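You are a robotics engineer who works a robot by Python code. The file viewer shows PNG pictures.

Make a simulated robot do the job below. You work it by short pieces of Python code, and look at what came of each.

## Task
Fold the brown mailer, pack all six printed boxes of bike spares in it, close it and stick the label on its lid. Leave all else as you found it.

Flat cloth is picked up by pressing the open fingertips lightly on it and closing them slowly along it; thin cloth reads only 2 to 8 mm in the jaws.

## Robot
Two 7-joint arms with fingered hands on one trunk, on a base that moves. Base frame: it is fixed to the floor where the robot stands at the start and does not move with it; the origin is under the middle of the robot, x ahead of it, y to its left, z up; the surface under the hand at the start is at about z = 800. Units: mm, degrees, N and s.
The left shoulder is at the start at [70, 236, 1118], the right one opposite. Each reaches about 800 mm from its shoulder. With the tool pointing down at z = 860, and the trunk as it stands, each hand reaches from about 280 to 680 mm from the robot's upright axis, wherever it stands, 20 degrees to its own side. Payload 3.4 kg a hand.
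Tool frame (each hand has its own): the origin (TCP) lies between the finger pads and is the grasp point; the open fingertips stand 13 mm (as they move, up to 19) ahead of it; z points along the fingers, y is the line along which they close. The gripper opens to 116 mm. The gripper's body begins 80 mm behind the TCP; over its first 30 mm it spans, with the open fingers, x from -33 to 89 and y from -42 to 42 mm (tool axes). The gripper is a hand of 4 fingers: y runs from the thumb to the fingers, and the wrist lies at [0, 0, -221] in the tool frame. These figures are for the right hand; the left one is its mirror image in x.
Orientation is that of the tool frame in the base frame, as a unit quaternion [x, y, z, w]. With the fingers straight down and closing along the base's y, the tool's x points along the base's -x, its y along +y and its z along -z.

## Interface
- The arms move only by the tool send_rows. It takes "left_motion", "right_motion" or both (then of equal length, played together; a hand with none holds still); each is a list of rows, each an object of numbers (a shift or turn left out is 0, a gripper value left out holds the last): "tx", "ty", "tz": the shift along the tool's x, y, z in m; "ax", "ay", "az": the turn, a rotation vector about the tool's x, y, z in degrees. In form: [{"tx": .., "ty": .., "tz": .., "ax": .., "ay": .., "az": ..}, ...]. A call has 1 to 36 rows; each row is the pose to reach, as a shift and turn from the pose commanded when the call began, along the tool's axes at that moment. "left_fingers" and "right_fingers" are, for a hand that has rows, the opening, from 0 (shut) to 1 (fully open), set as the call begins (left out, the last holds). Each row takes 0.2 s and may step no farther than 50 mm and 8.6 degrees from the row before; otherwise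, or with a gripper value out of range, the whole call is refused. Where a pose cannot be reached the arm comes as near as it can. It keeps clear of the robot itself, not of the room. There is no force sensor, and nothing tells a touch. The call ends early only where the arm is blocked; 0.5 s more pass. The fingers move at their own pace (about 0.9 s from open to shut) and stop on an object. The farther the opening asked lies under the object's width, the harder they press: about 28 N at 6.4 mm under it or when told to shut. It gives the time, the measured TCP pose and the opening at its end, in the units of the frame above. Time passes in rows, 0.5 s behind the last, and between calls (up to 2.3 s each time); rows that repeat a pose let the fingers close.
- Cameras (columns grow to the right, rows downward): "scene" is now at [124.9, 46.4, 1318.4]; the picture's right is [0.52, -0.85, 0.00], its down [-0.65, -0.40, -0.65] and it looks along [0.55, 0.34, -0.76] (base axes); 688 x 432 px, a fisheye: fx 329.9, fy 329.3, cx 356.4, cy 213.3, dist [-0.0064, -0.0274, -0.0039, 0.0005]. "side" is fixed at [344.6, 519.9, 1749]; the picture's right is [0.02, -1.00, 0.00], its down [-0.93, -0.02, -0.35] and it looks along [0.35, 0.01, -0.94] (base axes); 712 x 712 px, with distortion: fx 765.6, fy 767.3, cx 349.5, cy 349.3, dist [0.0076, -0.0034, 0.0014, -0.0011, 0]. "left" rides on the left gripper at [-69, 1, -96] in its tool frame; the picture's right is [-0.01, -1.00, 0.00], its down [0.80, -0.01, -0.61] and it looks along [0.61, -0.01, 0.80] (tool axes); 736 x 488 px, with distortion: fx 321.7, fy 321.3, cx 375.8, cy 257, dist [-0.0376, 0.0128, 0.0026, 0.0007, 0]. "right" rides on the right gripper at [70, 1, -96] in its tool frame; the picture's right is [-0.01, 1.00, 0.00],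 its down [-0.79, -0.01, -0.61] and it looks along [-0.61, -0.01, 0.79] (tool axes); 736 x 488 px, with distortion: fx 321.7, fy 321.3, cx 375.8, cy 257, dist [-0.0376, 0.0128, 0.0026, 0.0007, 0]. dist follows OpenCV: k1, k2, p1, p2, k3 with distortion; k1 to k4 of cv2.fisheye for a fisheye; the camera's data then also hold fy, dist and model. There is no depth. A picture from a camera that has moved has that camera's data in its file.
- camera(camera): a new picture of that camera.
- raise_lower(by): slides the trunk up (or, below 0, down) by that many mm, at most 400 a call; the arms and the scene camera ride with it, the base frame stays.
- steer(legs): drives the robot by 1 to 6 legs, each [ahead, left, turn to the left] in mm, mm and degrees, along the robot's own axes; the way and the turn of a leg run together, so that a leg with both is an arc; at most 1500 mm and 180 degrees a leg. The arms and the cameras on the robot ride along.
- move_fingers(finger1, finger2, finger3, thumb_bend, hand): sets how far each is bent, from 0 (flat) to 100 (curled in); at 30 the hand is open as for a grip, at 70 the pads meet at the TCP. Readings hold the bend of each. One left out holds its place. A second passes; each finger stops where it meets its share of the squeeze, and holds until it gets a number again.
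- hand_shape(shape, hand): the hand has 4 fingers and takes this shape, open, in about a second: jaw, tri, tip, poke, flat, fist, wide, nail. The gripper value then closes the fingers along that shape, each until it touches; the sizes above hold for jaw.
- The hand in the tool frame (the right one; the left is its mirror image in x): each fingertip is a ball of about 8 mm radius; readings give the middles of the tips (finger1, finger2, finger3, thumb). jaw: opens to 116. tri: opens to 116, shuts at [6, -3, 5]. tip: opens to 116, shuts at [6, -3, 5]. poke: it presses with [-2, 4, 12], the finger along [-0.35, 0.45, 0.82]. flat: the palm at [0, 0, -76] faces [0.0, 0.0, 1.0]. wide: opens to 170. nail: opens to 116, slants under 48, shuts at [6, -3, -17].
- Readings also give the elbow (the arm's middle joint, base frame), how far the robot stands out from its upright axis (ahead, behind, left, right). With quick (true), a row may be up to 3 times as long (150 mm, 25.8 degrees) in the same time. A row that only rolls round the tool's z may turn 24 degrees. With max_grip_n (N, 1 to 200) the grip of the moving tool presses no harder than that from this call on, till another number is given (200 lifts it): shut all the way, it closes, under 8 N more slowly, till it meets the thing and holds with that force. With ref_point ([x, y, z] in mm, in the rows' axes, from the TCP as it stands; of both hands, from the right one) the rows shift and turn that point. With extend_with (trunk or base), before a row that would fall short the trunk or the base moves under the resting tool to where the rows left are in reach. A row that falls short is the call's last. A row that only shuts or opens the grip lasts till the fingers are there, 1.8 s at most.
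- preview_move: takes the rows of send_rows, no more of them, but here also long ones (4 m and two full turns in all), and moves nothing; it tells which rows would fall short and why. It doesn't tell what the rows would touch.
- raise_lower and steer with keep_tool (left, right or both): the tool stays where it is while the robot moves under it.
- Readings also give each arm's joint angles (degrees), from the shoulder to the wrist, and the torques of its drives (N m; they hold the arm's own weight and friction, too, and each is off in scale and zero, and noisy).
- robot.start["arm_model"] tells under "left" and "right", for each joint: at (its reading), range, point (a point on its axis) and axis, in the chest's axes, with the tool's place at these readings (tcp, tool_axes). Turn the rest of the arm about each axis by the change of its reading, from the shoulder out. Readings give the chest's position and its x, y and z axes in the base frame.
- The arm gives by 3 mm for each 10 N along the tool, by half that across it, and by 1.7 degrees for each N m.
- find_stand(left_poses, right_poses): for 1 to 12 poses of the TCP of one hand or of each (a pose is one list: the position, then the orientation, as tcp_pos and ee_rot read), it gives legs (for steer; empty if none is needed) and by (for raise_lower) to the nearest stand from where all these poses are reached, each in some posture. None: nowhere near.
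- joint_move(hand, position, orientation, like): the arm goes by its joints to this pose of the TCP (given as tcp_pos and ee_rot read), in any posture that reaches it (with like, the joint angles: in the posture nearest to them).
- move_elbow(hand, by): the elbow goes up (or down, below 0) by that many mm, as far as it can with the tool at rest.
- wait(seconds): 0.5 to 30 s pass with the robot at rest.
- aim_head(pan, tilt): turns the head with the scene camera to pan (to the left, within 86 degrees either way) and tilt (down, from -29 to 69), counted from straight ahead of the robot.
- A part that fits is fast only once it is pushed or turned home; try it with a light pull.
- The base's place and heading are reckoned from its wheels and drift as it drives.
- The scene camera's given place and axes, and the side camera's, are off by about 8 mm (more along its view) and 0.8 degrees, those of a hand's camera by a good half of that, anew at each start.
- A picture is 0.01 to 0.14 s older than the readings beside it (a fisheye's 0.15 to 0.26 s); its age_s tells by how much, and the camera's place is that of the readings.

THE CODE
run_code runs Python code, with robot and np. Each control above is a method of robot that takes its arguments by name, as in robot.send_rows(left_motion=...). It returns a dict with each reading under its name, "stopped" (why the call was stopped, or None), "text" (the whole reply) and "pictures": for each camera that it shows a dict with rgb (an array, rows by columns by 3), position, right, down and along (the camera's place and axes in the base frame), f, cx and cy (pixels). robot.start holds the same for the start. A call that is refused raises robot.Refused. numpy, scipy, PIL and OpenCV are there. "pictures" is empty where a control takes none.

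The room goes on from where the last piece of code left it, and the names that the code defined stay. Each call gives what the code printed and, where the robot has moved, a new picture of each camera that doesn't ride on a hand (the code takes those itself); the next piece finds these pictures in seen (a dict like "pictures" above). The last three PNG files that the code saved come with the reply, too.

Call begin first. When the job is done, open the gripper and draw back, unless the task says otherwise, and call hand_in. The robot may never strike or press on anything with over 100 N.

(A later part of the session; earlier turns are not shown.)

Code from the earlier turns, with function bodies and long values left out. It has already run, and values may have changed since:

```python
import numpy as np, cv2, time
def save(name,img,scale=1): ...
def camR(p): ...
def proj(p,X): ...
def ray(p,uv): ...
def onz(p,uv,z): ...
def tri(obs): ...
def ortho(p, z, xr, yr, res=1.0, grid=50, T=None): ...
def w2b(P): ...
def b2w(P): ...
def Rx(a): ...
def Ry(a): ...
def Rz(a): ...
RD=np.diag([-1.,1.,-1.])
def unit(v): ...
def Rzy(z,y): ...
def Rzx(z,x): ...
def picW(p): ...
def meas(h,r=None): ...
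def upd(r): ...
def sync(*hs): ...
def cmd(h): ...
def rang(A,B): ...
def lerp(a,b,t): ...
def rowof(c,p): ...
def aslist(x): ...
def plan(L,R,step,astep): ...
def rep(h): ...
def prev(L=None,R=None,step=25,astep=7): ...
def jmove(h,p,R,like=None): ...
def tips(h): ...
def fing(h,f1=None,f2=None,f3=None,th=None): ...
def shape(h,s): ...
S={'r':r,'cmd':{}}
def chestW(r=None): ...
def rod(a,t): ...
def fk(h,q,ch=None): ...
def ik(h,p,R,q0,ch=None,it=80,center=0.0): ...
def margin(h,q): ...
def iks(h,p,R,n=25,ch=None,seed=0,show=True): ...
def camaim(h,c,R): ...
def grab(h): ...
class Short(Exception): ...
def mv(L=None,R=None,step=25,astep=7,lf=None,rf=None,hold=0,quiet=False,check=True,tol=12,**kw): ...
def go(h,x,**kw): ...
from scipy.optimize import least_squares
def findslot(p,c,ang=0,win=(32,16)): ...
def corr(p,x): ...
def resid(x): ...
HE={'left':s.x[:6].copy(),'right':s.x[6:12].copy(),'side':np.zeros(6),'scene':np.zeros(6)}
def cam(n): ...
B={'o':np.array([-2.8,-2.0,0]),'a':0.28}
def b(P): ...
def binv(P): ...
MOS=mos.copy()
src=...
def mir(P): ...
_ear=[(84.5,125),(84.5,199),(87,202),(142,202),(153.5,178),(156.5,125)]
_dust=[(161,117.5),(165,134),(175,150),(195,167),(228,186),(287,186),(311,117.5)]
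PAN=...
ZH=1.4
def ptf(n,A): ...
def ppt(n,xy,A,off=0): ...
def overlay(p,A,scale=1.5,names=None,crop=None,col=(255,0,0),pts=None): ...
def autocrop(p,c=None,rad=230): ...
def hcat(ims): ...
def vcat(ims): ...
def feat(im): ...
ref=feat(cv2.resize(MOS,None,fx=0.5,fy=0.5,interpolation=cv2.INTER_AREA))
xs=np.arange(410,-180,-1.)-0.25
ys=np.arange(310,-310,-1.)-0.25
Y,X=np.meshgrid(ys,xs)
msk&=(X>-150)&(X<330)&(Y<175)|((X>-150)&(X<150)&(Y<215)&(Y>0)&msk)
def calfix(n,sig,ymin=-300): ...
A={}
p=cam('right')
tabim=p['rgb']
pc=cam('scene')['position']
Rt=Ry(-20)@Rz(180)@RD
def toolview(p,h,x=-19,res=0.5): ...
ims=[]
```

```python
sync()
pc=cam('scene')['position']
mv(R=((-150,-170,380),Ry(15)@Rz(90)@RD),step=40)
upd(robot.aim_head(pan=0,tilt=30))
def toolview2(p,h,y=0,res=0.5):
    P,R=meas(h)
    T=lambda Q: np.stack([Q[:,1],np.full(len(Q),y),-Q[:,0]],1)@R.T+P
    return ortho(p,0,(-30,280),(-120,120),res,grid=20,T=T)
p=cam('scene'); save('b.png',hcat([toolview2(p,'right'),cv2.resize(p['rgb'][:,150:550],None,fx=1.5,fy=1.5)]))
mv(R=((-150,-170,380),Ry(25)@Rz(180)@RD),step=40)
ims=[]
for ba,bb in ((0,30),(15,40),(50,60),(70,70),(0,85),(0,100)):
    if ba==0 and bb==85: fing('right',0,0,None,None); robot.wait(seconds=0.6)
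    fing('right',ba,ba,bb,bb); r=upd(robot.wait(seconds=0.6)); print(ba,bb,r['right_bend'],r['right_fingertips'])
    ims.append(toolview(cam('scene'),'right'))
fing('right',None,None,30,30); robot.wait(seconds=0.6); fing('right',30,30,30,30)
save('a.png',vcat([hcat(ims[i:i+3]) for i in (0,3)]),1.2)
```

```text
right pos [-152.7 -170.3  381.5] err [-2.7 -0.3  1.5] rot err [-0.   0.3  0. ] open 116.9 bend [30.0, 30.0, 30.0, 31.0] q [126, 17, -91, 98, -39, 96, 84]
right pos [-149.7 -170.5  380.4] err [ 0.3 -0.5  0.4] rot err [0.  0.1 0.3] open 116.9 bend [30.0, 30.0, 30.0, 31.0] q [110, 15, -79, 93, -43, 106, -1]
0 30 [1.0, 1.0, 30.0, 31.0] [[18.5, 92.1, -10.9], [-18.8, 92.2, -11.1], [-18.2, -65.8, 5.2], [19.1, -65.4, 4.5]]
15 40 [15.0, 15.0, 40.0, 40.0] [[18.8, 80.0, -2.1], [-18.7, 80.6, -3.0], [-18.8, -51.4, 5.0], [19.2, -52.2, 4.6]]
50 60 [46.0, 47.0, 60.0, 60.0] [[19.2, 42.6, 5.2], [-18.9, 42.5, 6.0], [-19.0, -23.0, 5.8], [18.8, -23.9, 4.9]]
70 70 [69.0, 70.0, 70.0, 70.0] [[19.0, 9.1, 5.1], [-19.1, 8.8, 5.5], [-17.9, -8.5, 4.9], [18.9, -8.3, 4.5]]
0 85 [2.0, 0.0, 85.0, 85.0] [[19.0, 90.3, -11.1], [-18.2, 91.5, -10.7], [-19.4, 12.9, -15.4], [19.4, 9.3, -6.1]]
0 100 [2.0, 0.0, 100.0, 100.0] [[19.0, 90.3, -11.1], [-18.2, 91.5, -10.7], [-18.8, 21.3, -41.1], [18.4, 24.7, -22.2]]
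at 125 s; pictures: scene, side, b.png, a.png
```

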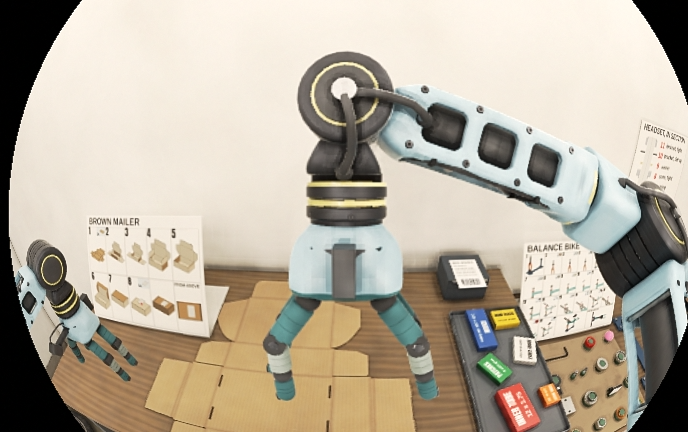

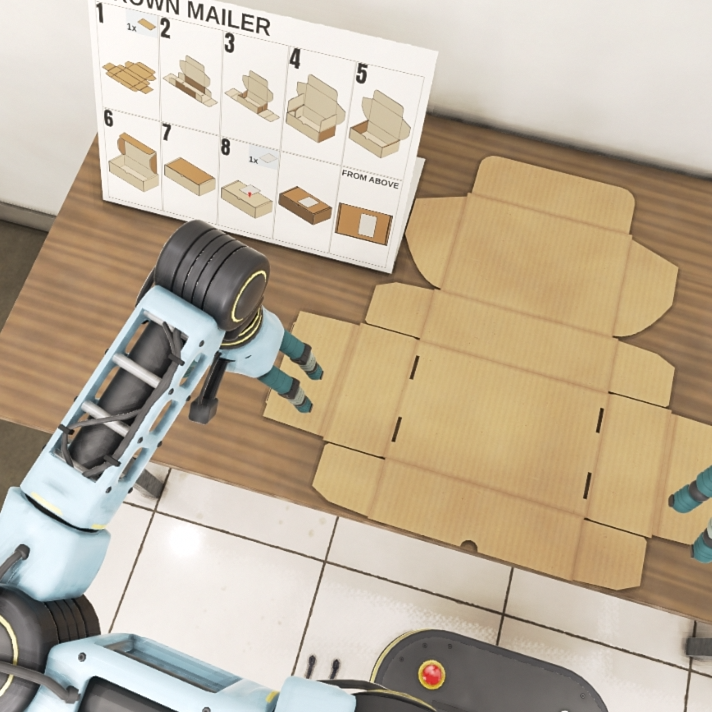

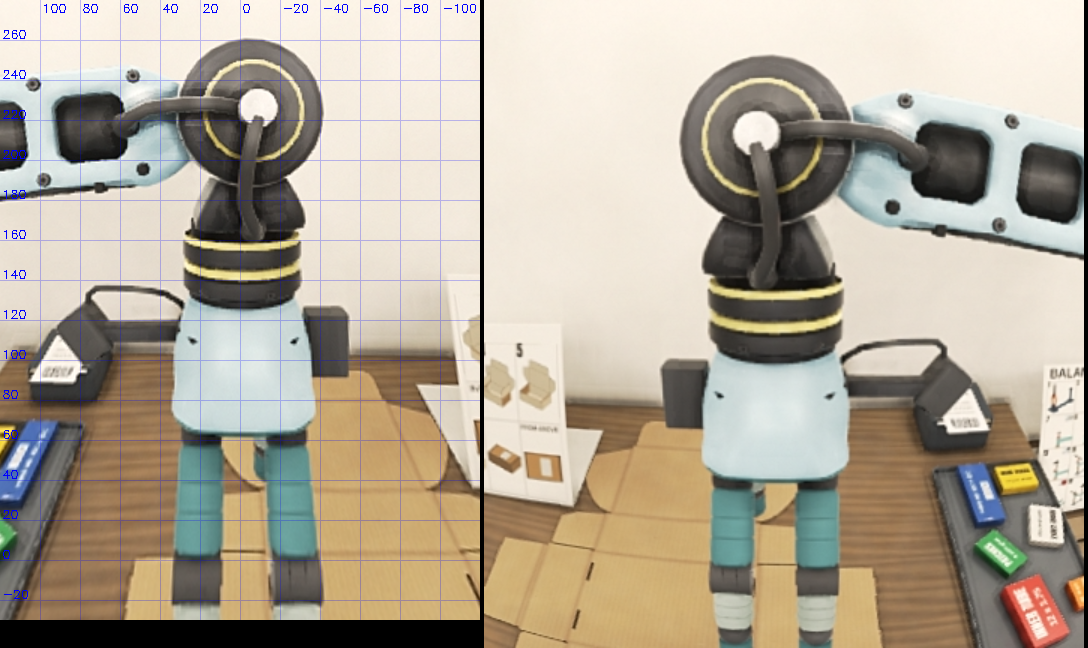

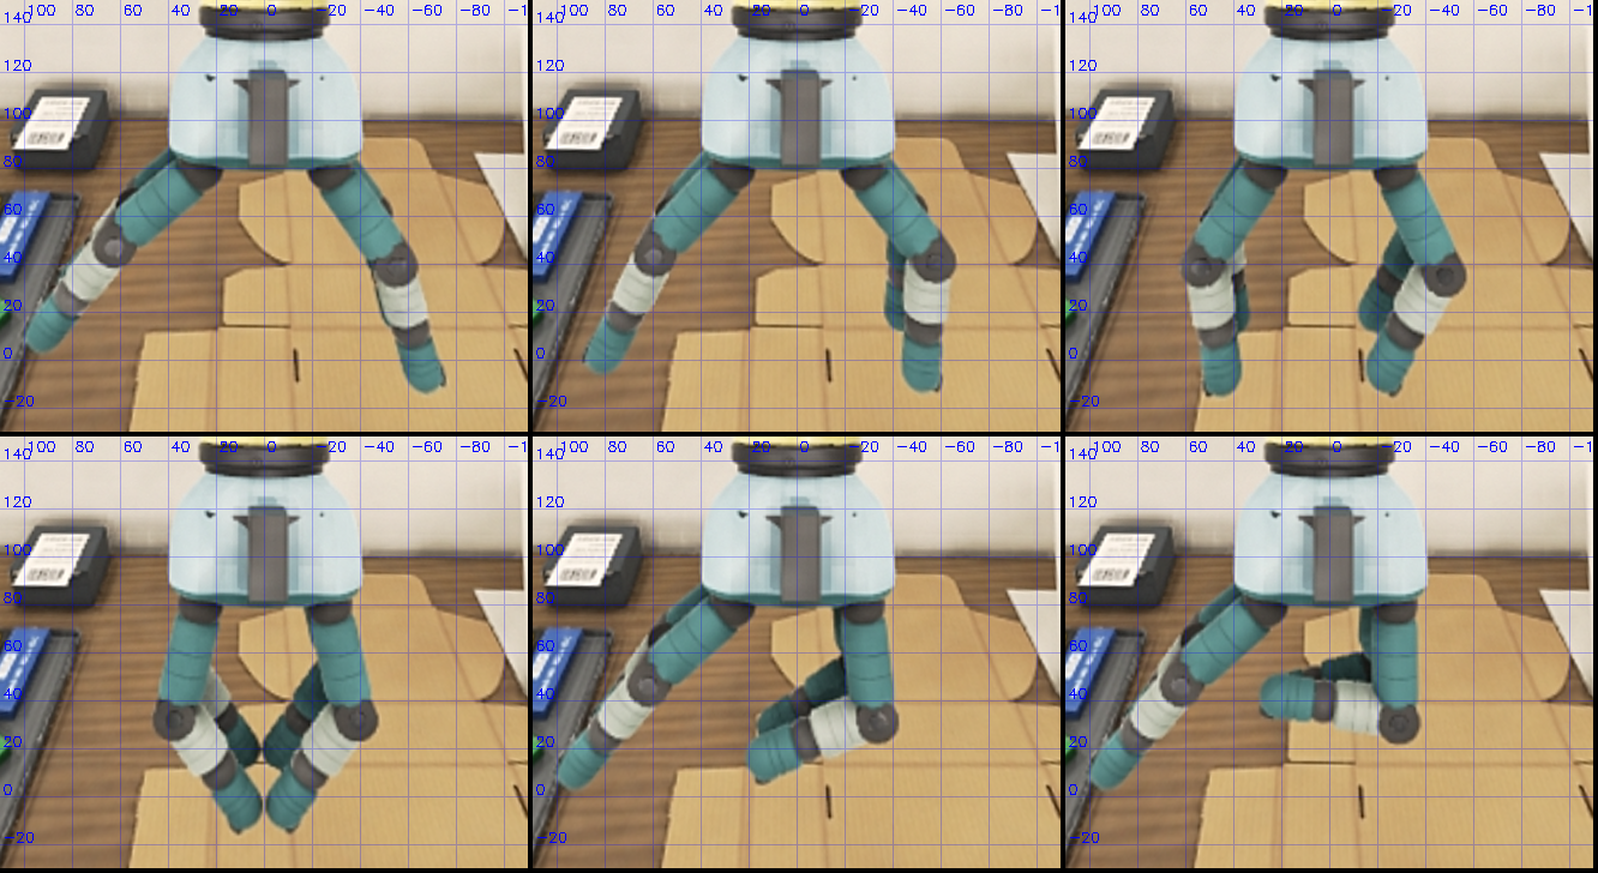

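```python
sync()
mv(R=((-60,-250,200),Rz(180)@RD),step=40,rf=1)
upd(robot.steer(legs=[[10,15,0],[0,0,11]])); upd(robot.aim_head(pan=2,tilt=52)); sync()
print(S['r']['robot x, y, heading'],chestW()[0])
mv(R=((45,-30,150),Rz(180)@RD),step=40); sync()
mv(R=((45,-30,150),Rz(180)@RD),hold=1,quiet=True)
def slotfit(ps,ks=range(4)):
    src_=[];dst=[]
    for p in ps:
        for k in ks:
            c=b(SLB[k]); uv=findslot(p,c,B['a'],win=(36,22))
            if uv is not None: src_.append(SLB[k][:2]); dst.append(onz(p,uv,2.6)[0][:2])
    src_=np.array(src_);dst=np.array(dst)
    if len(src_)<2: print('slots found',len(src_),dst); return None
    a0=src_-src_.mean(0); d0=dst-dst.mean(0)
    a=np.degrees(np.arctan2((a0[:,0]*d0[:,1]-a0[:,1]*d0[:,0]).sum(),(a0*d0).sum()))
    o=dst.mean(0)-Rz(a)[:2,:2]@src_.mean(0); e=dst-(src_@Rz(a)[:2,:2].T+o)
    print('slots',len(src_),'o',o,'a %.2f'%a,'rms %.2f'%np.sqrt((e**2).mean())); return np.r_[o,0],a
SLB=np.array([[43,121.7,2.6],[-43,121.7,2.6],[43,-121.7,2.6],[-43,-121.7,2.6]])
pr=cam('right'); f1=slotfit([pr]); slotfit([cam('side')]); slotfit([cam('scene')])
mv(R=((45,-30,24),Rz(180)@RD),step=30,hold=1)
for z in (20,18,17,16,15,14,13,12):
    mv(R=((45,-30,z),Rz(180)@RD),quiet=True,hold=1); r=S['r']
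    print(z,meas('right')[0],tips('right')[:,2],r['right_bend'],r['right_joint torques'])
```

```text
right pos [ -61.1 -250.4  200.5] err [-1.1 -0.4  0.5] rot err [ 0.2  0.  -0.1] open 115.7 bend [30.0, 30.0, 30.0, 27.0] q [99, 35, -95, 116, -83, 87, -9]
[134.6, 298.5, -4.1] [-437.88 -161.08  397.5 ]
right pos [ 44.  -28.6 150.5] err [-1.   1.4  0.5] rot err [-0.2 -0.1  0.2] open 115.7 bend [30.0, 30.0, 30.0, 27.0] q [92, 4, -97, 69, -86, 84, -14]
slots 2 o [-1.64 -3.25] a 0.16 rms 0.07
slots 4 o [-2.62 -2.15] a 0.32 rms 0.11
slots 4 o [-3.36 -2.27] a 0.25 rms 0.30
right pos [ 45.6 -31.9  23.7] err [ 0.6 -1.9 -0.3] rot err [ 0.2  0.1 -0.2] open 115.7 bend [30.0, 30.0, 30.0, 27.0] q [79, 0, -104, 60, -93, 72, -17]
20 [ 46.   -30.41  19.3 ] [14.01 14.41 14.69 14.69] [30.0, 30.0, 30.0, 27.0] [12.41, -1.54, 5.36, -1.38, -0.12, 0.06, -0.09]
18 [ 46.57 -31.71  18.1 ] [12.83 13.15 13.47 13.55] [30.0, 30.0, 30.0, 27.0] [12.39, -1.6, 5.45, -1.45, -0.1, 0.03, -0.13]
17 [ 45.2  -30.53  17.6 ] [12.33 12.65 12.97 13.05] [30.0, 30.0, 30.0, 27.0] [12.36, -1.31, 5.34, -1.54, -0.07, 0.05, -0.15]
16 [ 46.33 -30.11  15.7 ] [10.43 10.75 11.07 11.15] [30.0, 30.0, 30.0, 27.0] [12.36, -1.51, 5.44, -1.53, -0.07, 0.05, -0.16]
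15 [ 46.95 -31.6   14.4 ] [9.13 9.45 9.77 9.45] [30.0, 30.0, 30.0, 27.0] [12.24, -1.47, 5.37, -1.46, 0.0, 0.12, -0.16]
14 [ 47.05 -31.58  14.2 ] [10.03  9.55  9.57  9.25] [30.0, 30.0, 30.0, 27.0] [12.03, -1.54, 5.08, -1.58, -0.06, 0.08, -0.12]
13 [ 45.26 -30.72  14.9 ] [10.73 10.25 10.27  9.95] [30.0, 30.0, 30.0, 27.0] [11.1, -1.43, 4.69, -1.61, -0.08, 0.07, -0.14]
12 [ 45.33 -30.6   14.6 ] [10.43  8.94  9.97  9.65] [30.0, 29.0, 30.0, 27.0] [10.14, -1.32, 3.99, -1.73, -0.08, 0.01, -0.15]
at 140 s; pictures: scene, side
```

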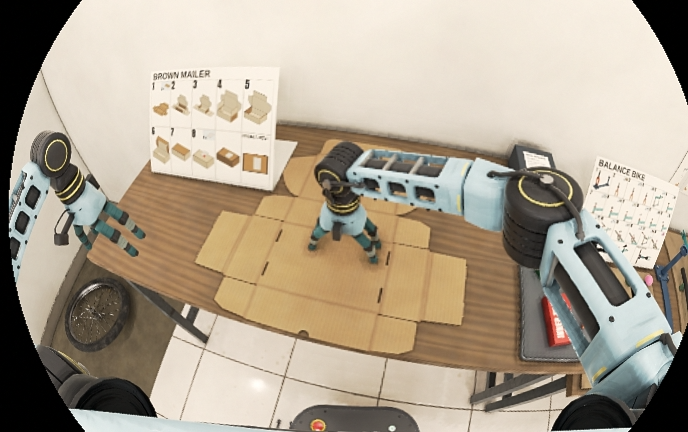

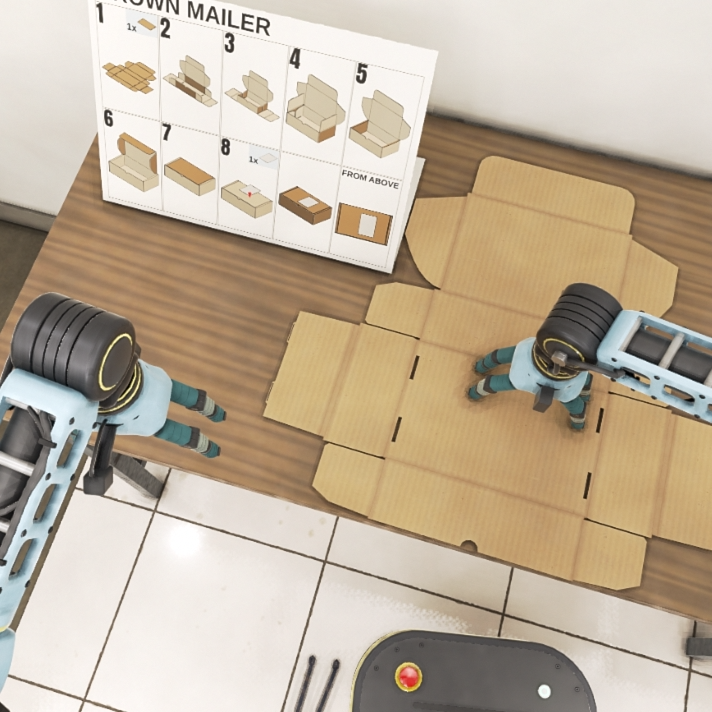

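```python
mv(R=[((45,-45,12),None),((20,-80,12),None)],step=8)
mv(R=((20,-80,130),None),step=20)
B['o']=B['o']+[-25,-50,0]
pr=cam('right'); f1=slotfit([pr]); f2=slotfit([cam('side')]); f3=slotfit([cam('scene')])
save('a.png',hcat([overlay(cam('side'),A,1.3,crop=(240,130,712,680)),overlay(cam('scene'),A,2.2,crop=(190,120,530,400))]))
```

```text
right pos [ 21.4 -80.3  14.2] err [ 1.4 -0.3  2.2] rot err [ 0.2 -0.1 -0.2] open 114.7 bend [30.0, 29.0, 30.0, 31.0] q [80, 12, -107, 79, -96, 70, -9]
right pos [ 20.  -82.  130.5] err [ 0.  -2.   0.5] rot err [ 0.2  0.  -0.2] open 115.8 bend [30.0, 30.0, 30.0, 22.0] q [93, 16, -101, 88, -87, 80, -7]
slots found 0 []
slots found 0 []
slots found 0 []
at 144 s; pictures: scene, side, a.png
```

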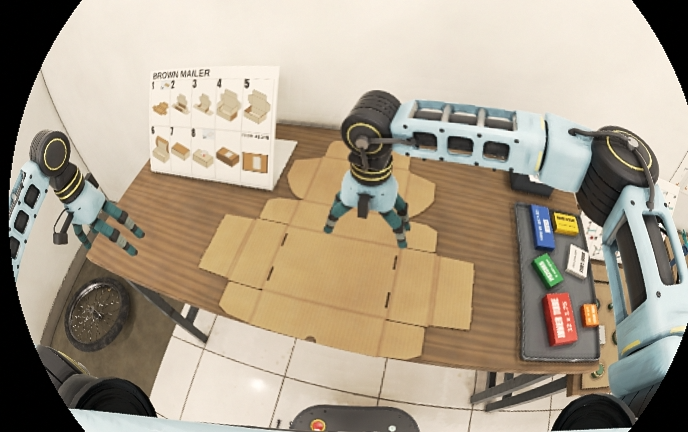

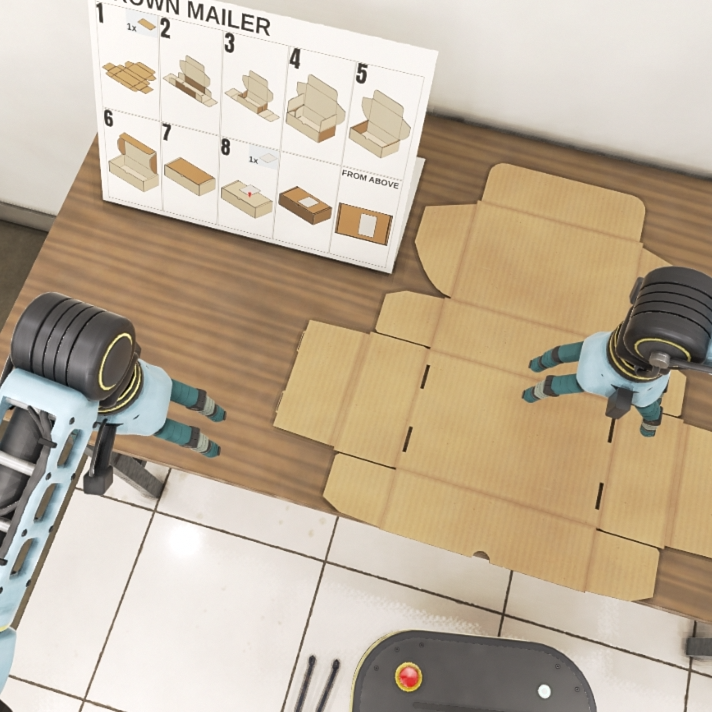

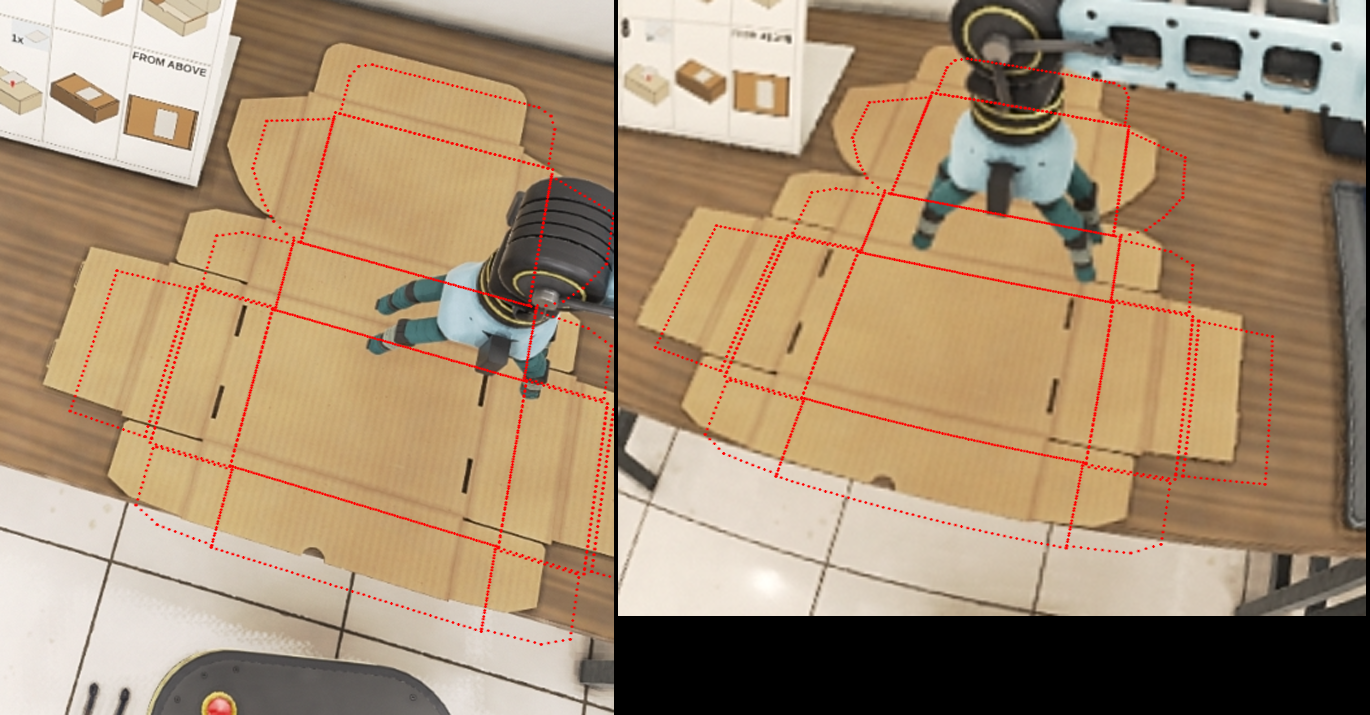

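```python
def relocate(cams=('side','scene'),guess=None):
    if guess is not None: B['o']=np.array([guess[0],guess[1],0.]); B['a']=guess[2]
    ps=[cam(c) for c in cams]
    for i in range(2):
        f=slotfit(ps)
        if f: B['o'],B['a']=f
    return ps
relocate(guess=(-10,-18,0.3))
sync(); o0=B['o'].copy()
mv(R=((45,-15,24),Rz(180)@RD),step=30,hold=1)
mv(R=((45,-15,9),None),step=5); print(S['r']['right_joint torques'])
mv(R=((25,-50,9),None),step=5); print(S['r']['right_joint torques'])
mv(R=((25,-50,130),None),step=20)
relocate(guess=(o0[0]-15,o0[1]-26,0.3))
save('a.png',hcat([overlay(cam('side'),A,1.0,crop=(240,130,712,680)),overlay(cam('scene'),A,1.8,crop=(190,120,530,400))]))
```

```text
slots 7 o [-10.91 -18.67] a 0.27 rms 0.22
slots 7 o [-10.91 -18.67] a 0.27 rms 0.22
right pos [ 45.1 -13.8  23.1] err [ 0.1  1.2 -0.9] rot err [ 0.1  0.1 -0.4] open 115.8 bend [30.0, 30.0, 30.0, 22.0] q [79, -4, -105, 54, -91, 72, -18]
right pos [ 46.4 -12.9  12.9] err [1.4 2.1 3.9] rot err [ 0.2 -0.1 -0.4] open 115.8 bend [30.0, 30.0, 30.0, 26.0] q [78, -5, -105, 52, -91, 71, -19]
[7.27, -0.92, 1.93, -1.6, -0.03, 0.15, -0.13]
right pos [ 26.5 -47.2  13.7] err [1.5 2.8 4.7] rot err [ 0.2 -0.1 -0.2] open 115.0 bend [30.0, 30.0, 29.0, 30.0] q [80, 5, -107, 70, -94, 70, -12]
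[5.76, 0.65, 0.84, -0.58, 0.37, 0.99, -0.13]
right pos [ 25.  -48.8 129. ] err [-0.   1.2 -1. ] rot err [ 0.  -0.  -0.2] open 115.5 bend [30.0, 30.0, 30.0, 30.0] q [91, 9, -100, 79, -87, 81, -9]
slots 7 o [-18.76 -31.03] a 0.26 rms 0.31
slots 7 o [-18.76 -31.03] a 0.26 rms 0.31
at 151 s; pictures: scene, side, a.png
```

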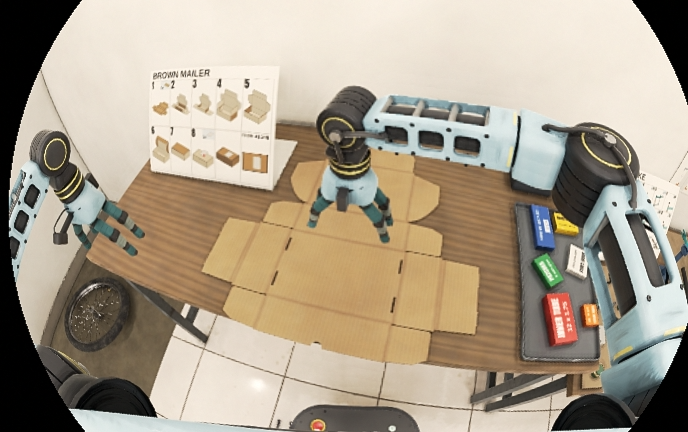

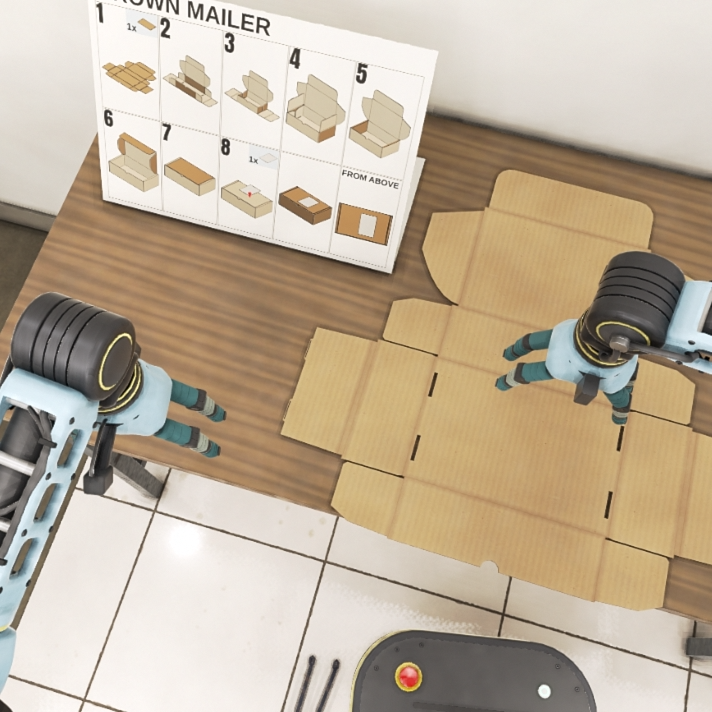

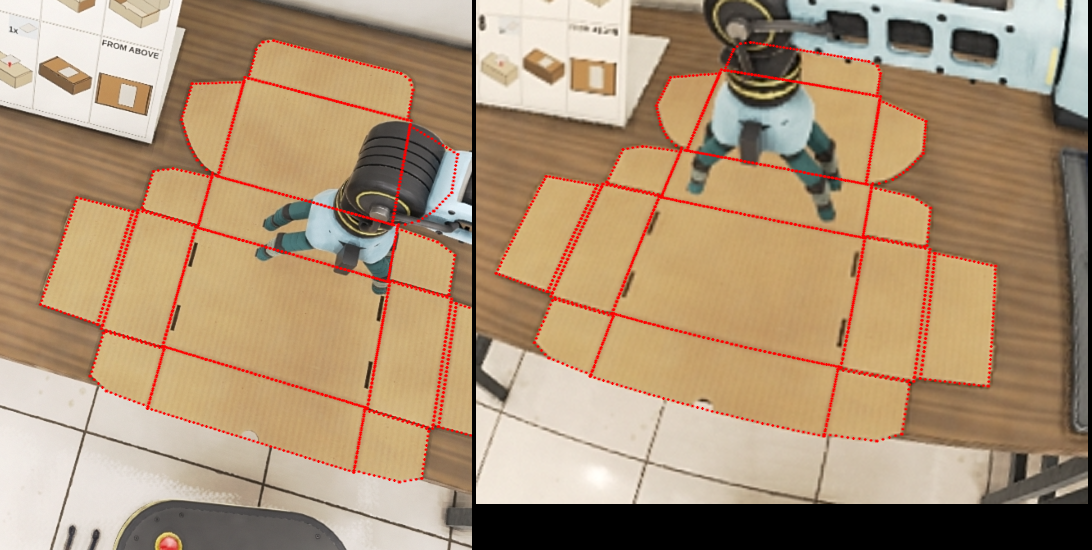

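```python
src='''
_TB=np.array([0,10,20,30,40,50,60,70,75,80,85,90,100.])
_TY=np.array([91.8,84,76,66,51.7,37.2,22.8,8.3,0.5,-7,-13,-17.5,-21.6]); _TZ=np.array([-11,-4.7,.2,5,5,5,5,5,0,-7.5,-15.5,-24,-41.])
_TYt=np.array([91.8,84,76,66,51.7,37.2,22.8,8.3,2,-4.1,-10.3,-16.3,-25]); _TZt=np.array([-11,-4.7,.2,5,5,5,5,5,2,-1.8,-6.2,-11.5,-22.5])
def tipT(h,bends):
    sx=1 if h=='right' else -1; o=[]
    for i,(x,sy) in enumerate(((19,1),(-19,1),(-19,-1),(19,-1))):
        ty,tz=(_TYt,_TZt) if i==3 else (_TY,_TZ)
        o.append([sx*x,sy*np.interp(bends[i],_TB,ty),np.interp(bends[i],_TB,tz)])
    return np.array(o)
def b4(x): return [x]*4 if np.isscalar(x) else ([x[0],x[0],x[1],x[1]] if len(x)==2 else list(x))
def handsph(h,T):
    sx=1 if h=='right' else -1; out=[]
    for i,t in enumerate(T):
        sy=1 if i<2 else -1; m=np.array([26,-80.]); v=np.array([t[1]*sy,t[2]])-m; d=min(np.linalg.norm(v),95.4)
        a=np.arctan2(v[0],v[1])+np.arccos((48.5**2+d*d-47**2)/(2*48.5*d)); pp=m+48.5*np.array([np.sin(a),np.cos(a)])
        f=lambda q:[t[0],q[0]*sy,q[1]]
        for s_ in np.linspace(0,1,6): out.append(f(m+(pp-m)*s_)+[10,'p%d'%i])
        for s_ in np.linspace(.15,1,8): out.append(f(pp+(m+v-pp)*s_)+[9.3-1.3*s_,('d%d' if s_<.99 else 't%d')%i])
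    for x in (-22,0,22):
        for y in (-30,-10,10,30):
            for z in (-90,-110): out.append([x,y,z,12,'palm'])
    for z in (-140,-165): out.append([0,0,z,31,'wr'])
    out.append([0,0,-221,50,'wr'])
    for x,z in ((72,-98),(76,-112),(50,-115)): out.append([sx*x,0,z,17,'cam'])
    for z in (-98,-116): out.append([-sx*42,0,z,11,'blk'])
    return np.array([o[:3] for o in out],float),np.array([o[3] for o in out],float),np.array([o[4] for o in out])
def sph(h,pose,bends):
    T=np.array(S['r'][h+'_fingertips']) if bends is None else tipT(h,b4(bends))
    P,r,n=handsph(h,T); return P@pose[1].T+np.asarray(pose[0],float),r,n
def polyd(Q,V):
    V=np.array(V,float); d=np.full(len(Q),1e9); ins=np.zeros(len(Q),bool)
    for i in range(len(V)):
        a,c=V[i],V[(i+1)%len(V)]; e=c-a; t=np.clip((Q[:,:2]-a)@e/(e@e),0,1)
        d=np.minimum(d,np.linalg.norm(Q[:,:2]-a-t[:,None]*e,axis=1))
        if abs(e[1])>1e-9: ins^=((a[1]>Q[:,1])!=(c[1]>Q[:,1]))&(Q[:,0]<a[0]+(Q[:,1]-a[1])*e[0]/e[1])
    d[ins]=0; return np.hypot(d,Q[:,2]-ZH)-1.4
def clear(h,pose,bends,A,thr=6,other=None):
    P,r,n=sph(h,pose,bends); Pb=binv(P); res=[]
    for k in PAN:
        R,t=ptf(k,A); d=polyd((Pb-t)@R,PAN[k][2])-r; i=d.argmin()
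        if d[i]<thr: res.append('%s:%s %.0f'%(k,n[i],d[i]))
    d=np.hypot(np.clip(-162-P[:,0],0,None),np.clip(P[:,2]-ZT,0,None))-r; i=d.argmin()
    if d[i]<thr: res.append('table:%s %.0f'%(n[i],d[i]))
    if other is not None:
        P2,r2,n2=sph('left' if h=='right' else 'right',*other); D=np.linalg.norm(P[:,None]-P2[None],axis=2)-r[:,None]-r2[None]
        i,j=np.unravel_index(D.argmin(),D.shape)
        if D[i,j]<25: res.append('HAND %s-%s %.0f'%(n[i],n2[j],D[i,j]))
    return res
ZT=-0.8
def Rpush(d,tilt,side='A',roll=0):
    d=unit([d[0],d[1],0]); t=np.radians(tilt); z=np.array([0,0,-np.cos(t)])+np.sin(t)*d; y=-np.cos(t)*d-np.array([0,0,np.sin(t)])
    R=Rzy(z,y if side=='A' else -y)
    return rod(d,np.radians(roll))@R
def bR(R): return Rz(B['a'])@R
def attip(P,R,bend,side='A',x=0):
    t=np.array([x,np.interp(bend,_TB,_TY)*(1 if side=='A' else -1),np.interp(bend,_TB,_TZ)])
    return (np.asarray(P,float)-R@t,R)
def setb(h,bends,w=0.5):
    fing(h,*b4(bends))
    if w: upd(robot.wait(seconds=w))
    return S['r'][h+'_bend']
def look(A_=None,cams=('side','scene'),name='a.png',names=None,rad=300,c=None,w=700,pts=None):
    ims=[]; global LAST; LAST={}
    for n in cams:
        p=cam(n); LAST[n]=p
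        cr=autocrop(p,c,rad) if n in ('side','scene') else (0,0,736,440)
        ims.append(overlay(p,A if A_ is None else A_,w/(cr[2]-cr[0]),crop=cr,names=names,pts=pts))
    save(name,hcat(ims) if len(ims)<3 else vcat([hcat(ims[:2]),hcat(ims[2:])]))
'''
open('lib6.py','w').write(src); exec(src)
ZH=0.7
sync(); o0=B['o'].copy()
mv(R=((35,-25,24),Rz(180)@RD),step=30,quiet=True)
mv(R=[((35,-25,11),None),((5,-55,11),None)],step=5)
mv(R=((5,-55,130),None),step=20,quiet=True)
mv(R=((-60,-200,160),Rz(90)@RD),step=30)
relocate(guess=(o0[0]-10,o0[1]-10,0.3))
holdL=(b([25,60,11]),bR(Rz(180)@RD))
def frontpose(th,r=69,y=-70,tilt=None):
    t=np.radians(th); tilt=np.interp(th,[0,60,120],[40,25,10]) if tilt is None else tilt
    P=np.array([-81.5-r*np.cos(t)-9.5*np.sin(t),y,ZH+r*np.sin(t)-9.5*np.cos(t)])
    return attip(b(P),bR(Rpush((1,0),tilt)),70)
for th,r_ in ((-8,69),(0,69),(30,66),(60,62),(90,60),(120,60)):
    ps=frontpose(th,r_); print(th,ps[0],clear('right',ps,(70,0),{'front':max(th,0)},other=(holdL,50)),clear('left',holdL,50,{'front':max(th,0)}))
prev(R=[((-200,-130,60),frontpose(0)[1]),frontpose(-8),frontpose(30),frontpose(60),frontpose(120)])
prev(L=[(holdL[0]+[0,0,100],holdL[1]),holdL])
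```

```text
right pos [  6.5 -53.2  14.4] err [1.5 1.8 3.4] rot err [-0.1 -0.   0.2] open 115.5 bend [30.0, 30.0, 30.0, 27.0] q [80, 7, -107, 77, -96, 70, -7]
right pos [ -58.4 -199.9  161.6] err [1.6 0.1 1.6] rot err [ 0.  -0.2  0.1] open 115.6 bend [30.0, 30.0, 30.0, 29.0] q [99, 43, -102, 125, -88, 81, 92]
slots 8 o [-29.79 -43.  ] a 0.32 rms 0.22
slots 8 o [-29.78 -43.  ] a 0.32 rms 0.21
-8 [-174.75 -113.81   -9.15] [] ['floor:t0 -4', 'table:t0 -1']
0 [-176.75 -113.82    0.37] ['front:d0 -2'] ['floor:t0 -4', 'table:t0 -1']
30 [-168.49 -113.78   34.15] ['front:t0 0'] ['floor:t0 -4', 'table:t0 -1']
60 [-144.71 -113.65   57.68] ['front:t1 0'] ['floor:t0 -4', 'table:t0 -1']
90 [-113.98 -113.47   67.96] ['front:t0 0'] ['floor:t0 -4', 'table:t0 -1']
120 [ -81.81 -113.29   63.78] ['front:t1 0'] ['floor:t0 -4', 'table:t0 -1']
right hand would fall short: row 1, 2, 3 (row 1: the arm would meet the robot's body; short by 50.0 mm and 11.0 degrees; another posture of the arm reaches the last pose; with extend_with the robot looks for a place from which the rows are in reach)
right fingertips at the last pose, as now bent (base frame): [[434.0, 245.0, 856.0], [443.0, 282.0, 856.0], [569.0, 248.0, 878.0], [559.0, 212.0, 878.0]]
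left hand would fall short: row 1, 2 (row 1: joint 1, 2 at its end (1 is at the shoulder); short by 50.0 mm and 1.0 degrees; another posture of the arm reaches the last pose; with extend_with the robot looks for a place from which the rows are in reach)
left fingertips at the last pose, as now bent (base frame): [[569.0, 295.0, 805.0], [605.0, 285.0, 805.0], [640.0, 412.0, 805.0], [603.0, 422.0, 805.0]]
at 160 s; pictures: scene, side
```

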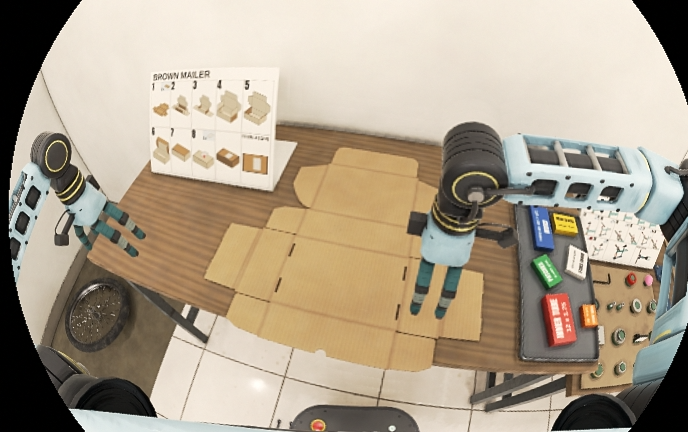

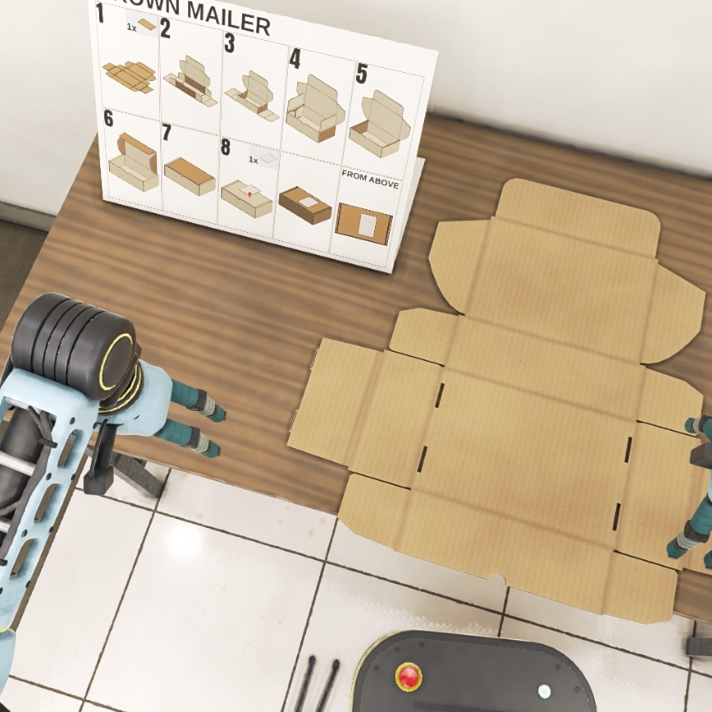

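```python
print(S['r']['left_joint angles'],S['r']['right_joint angles'],chestW()[0])
iks('left',*holdL,n=15)
print('left park'); iks('left',(-60,200,190),Rz(180)@RD,n=15)
def frontpose(th,r=66,y=-70,tilt=None,bend=76):
    t=np.radians(th); tilt=np.interp(th,[0,60,120],[18,10,0]) if tilt is None else tilt
    P=np.array([-81.5-r*np.cos(t)-9.5*np.sin(t),y,ZH+r*np.sin(t)-9.5*np.cos(t)])
    return attip(b(P),bR(Rpush((1,0),tilt)),bend)
for th,r_ in ((-8,69),(0,69),(30,66),(60,62),(90,60),(120,60)):
    ps=frontpose(th,r_); print(th,ps[0],clear('right',ps,(76,0),{'front':max(th,0)},other=(holdL,50)))
print('right'); iks('right',*frontpose(-8),n=10)
prev(R=[((-215,-130,60),frontpose(0)[1]),frontpose(-8),frontpose(30),frontpose(60),frontpose(120)])
```

```text
[-26.1, 78.7, 34.8, 111.5, 83.6, -101.2, -75.0] [99.1, 43.4, -102.3, 125.0, -88.3, 81.2, 91.9] [-437.76 -161.87  399.  ]
  q [64, 29, -86, 90, -113, 81, 141] margin 31 elbow [-215.  231.  289.] wrist [ -5.  17. 232.]
  q [56, 28, -76, 90, 60, -87, -42] margin 28 elbow [-227.  224.  262.] wrist [ -5.  17. 232.]
left park
  q [95, 66, -93, 110, -88, 90, 123] margin 25 elbow [-330.  342.  409.] wrist [-60. 200. 411.]
  q [87, 66, -85, 110, 90, -93, -57] margin 22 elbow [-330.  342.  395.] wrist [-60. 200. 411.]
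  q [-42, 127, 33, 110, 112, -68, -62] margin 20 elbow [-324.  312.  516.] wrist [-60. 200. 411.]
  q [-39, 131, 28, 110, -65, 64, 117] margin 16 elbow [-321.  302.  532.] wrist [-60. 200. 411.]
-8 [-178.39 -113.83  -20.05] ['front:d1 4']
0 [-180.38 -113.84  -10.54] ['front:d0 -4']
30 [-173.41 -113.81   23.78] ['front:t0 0']
60 [-150.84 -113.68   47.99] ['front:t0 0']
90 [-121.26 -113.51   59.12] ['front:t0 0']
120 [ -90.12 -113.34   55.91] ['front:t0 0']
right
  q [67, 10, -117, 118, -139, 88, 131] margin 25 elbow [ -79. -354.  281.] wrist [-244. -114.  191.]
  q [-6, 8, -60, 118, -19, -101, -113] margin 14 elbow [-338. -397.  125.] wrist [-244. -114.  191.]
  q [-30, -10, -45, 118, 139, 88, 43] margin 13 elbow [-451. -336.  159.] wrist [-244. -114.  191.]
  q [33, 18, -90, 118, 15, -103, -77] margin 12 elbow [-171. -410.  173.] wrist [-244. -114.  191.]
right hand would fall short: row 1 (row 1: the arm would meet the robot's body; short by 8.0 mm and 1.0 degrees; another posture of the arm reaches the last pose; with extend_with the robot looks for a place from which the rows are in reach)
right fingertips at the last pose, as now bent (base frame): [[422.0, 248.0, 857.0], [432.0, 285.0, 857.0], [560.0, 251.0, 856.0], [550.0, 215.0, 856.0]]
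at 160 s; pictures: scene, side
```

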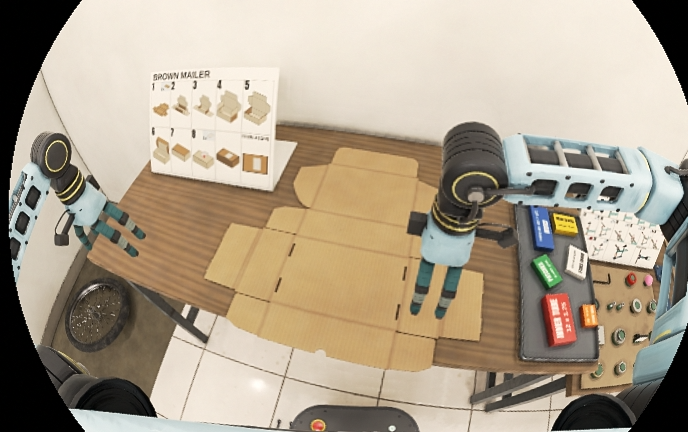

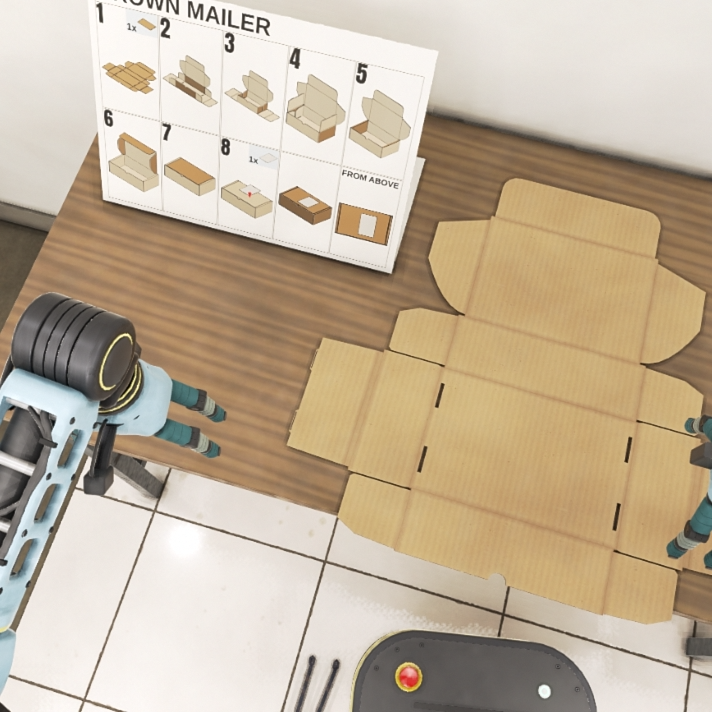

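```python
upd(robot.raise_lower(by=50)); sync(); print(meas('left')[0])
sol=iks('left',(-130,260,230),Rz(60)@RD,n=15)
q,e,a,_=ik('left',np.array([-130,260,230.]),Rz(60)@RD,[90,80,-88,120,-90,90,0]); print(q,e,a)
jmove('left',(-130,260,230),Rz(60)@RD,like=q)
holdL=(b([25,60,11.5]),bR(RD))
mv(L=(holdL[0]+[0,0,90],holdL[1]),lf=0.5,step=35); sync()
prev(R=[((-200,-130,50),frontpose(0)[1]),frontpose(-8,85),frontpose(30),frontpose(60),frontpose(120)])
```

```text
[-164.17  359.61  238.5 ]
  q [85, 85, -84, 120, -90, 91, -6] margin 24 elbow [-419.  356.  448.] wrist [-130.  260.  451.]
  q [-16, 115, 6, 120, -74, 69, -9] margin 24 elbow [-407.  335.  555.] wrist [-130.  260.  451.]
  q [52, 84, -50, 120, -92, 94, -6] margin 21 elbow [-419.  355.  432.] wrist [-130.  260.  451.]
  q [141, -21, 143, 120, 52, 49, -103] margin 2 elbow [-222.   38.  639.] wrist [-130.  260.  451.]
[ 89.16  85.2  -88.78 120.2  -89.81  90.36  -6.25] 5.1578812969009205e-06 1.9359123376611792e-06
left pos [-129.2  261.4  230. ] err [ 0.8  1.4 -0. ] rot err [-0.3 -0.1 -0.2] open 115.9 bend [30.0, 30.0, 30.0, 30.0] q [61, 85, -62, 121, -92, 91, -6]
left pos [ -5.1  16.9 101.4] err [ 0.  -0.2 -0.1] rot err [-0.   0.1 -0.1] open 57.8 bend [50.0, 50.0, 50.0, 50.0] q [61, 30, -78, 94, -115, 89, -39]
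every row is in reach
right fingertips at the last pose, as now bent (base frame): [[422.0, 250.0, 855.0], [432.0, 286.0, 855.0], [559.0, 252.0, 855.0], [549.0, 216.0, 855.0]]
at 168 s; pictures: scene, side
```

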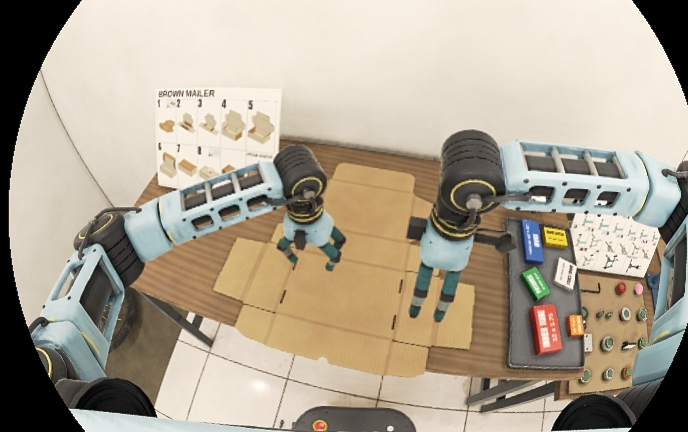

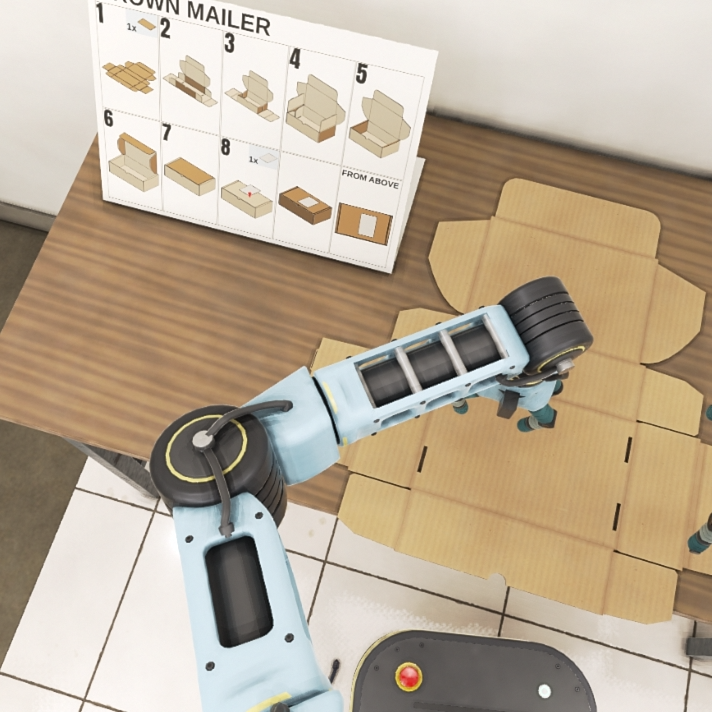

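```python
holdL=(b([-3,60,11.0]),bR(RD))
mv(L=[(holdL[0]+[0,0,15],holdL[1])],step=30,quiet=True); mv(L=holdL,step=5)
mv(R=((-170,-140,110),frontpose(0)[1]),step=35,quiet=True)
print(setb('right',(0,0),0)); print(setb('right',(76,0)),S['r']['right_fingertips']); sync('right')
p0=frontpose(-10,95)
mv(R=[(p0[0]+[0,0,60],p0[1]),p0,frontpose(-10,67)],step=15)
look({},cams=('side','scene','right','left'),name='a.png',w=600,names=['floor','front'])
mv(R=[frontpose(t,r_) for t,r_ in ((-3,67),(5,67),(15,66),(25,65),(35,64),(45,63))],step=8)
look({'front':45},cams=('side','scene','right','left'),name='b.png',w=600,names=['floor','front','eFL','eFR'])
```

```text
left pos [-33.3  15.3  16.2] err [-0.2 -1.7  5.2] rot err [ 0.1 -0.1  0. ] open 57.3 bend [50.0, 50.0, 50.0, 50.0] q [54, 30, -83, 91, -122, 79, -39]
[0.0, 1.0, 0.0, 14.0]
[67.0, 67.0, 0.0, 0.0] [[19.3, 11.4, 6.7], [-19.2, 11.2, 8.1], [-19.1, -91.8, -12.6], [18.2, -91.8, -11.0]]
right pos [-177.2 -113.7  -20.4] err [-1.5  0.1  1.6] rot err [ 0.1  0.3 -0. ] open 76.0 bend [76.0, 76.0, 0.0, 0.0] q [70, 1, -130, 108, -139, 75, 139]
right pos [-163.5 -112.4   37.4] err [-0.7  1.4  0.5] rot err [-0.  0. -0.] open 76.0 bend [76.0, 76.0, 0.0, 0.0] q [78, 8, -121, 116, -127, 75, 131]
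at 182 s; pictures: scene, side, a.png, b.png
```

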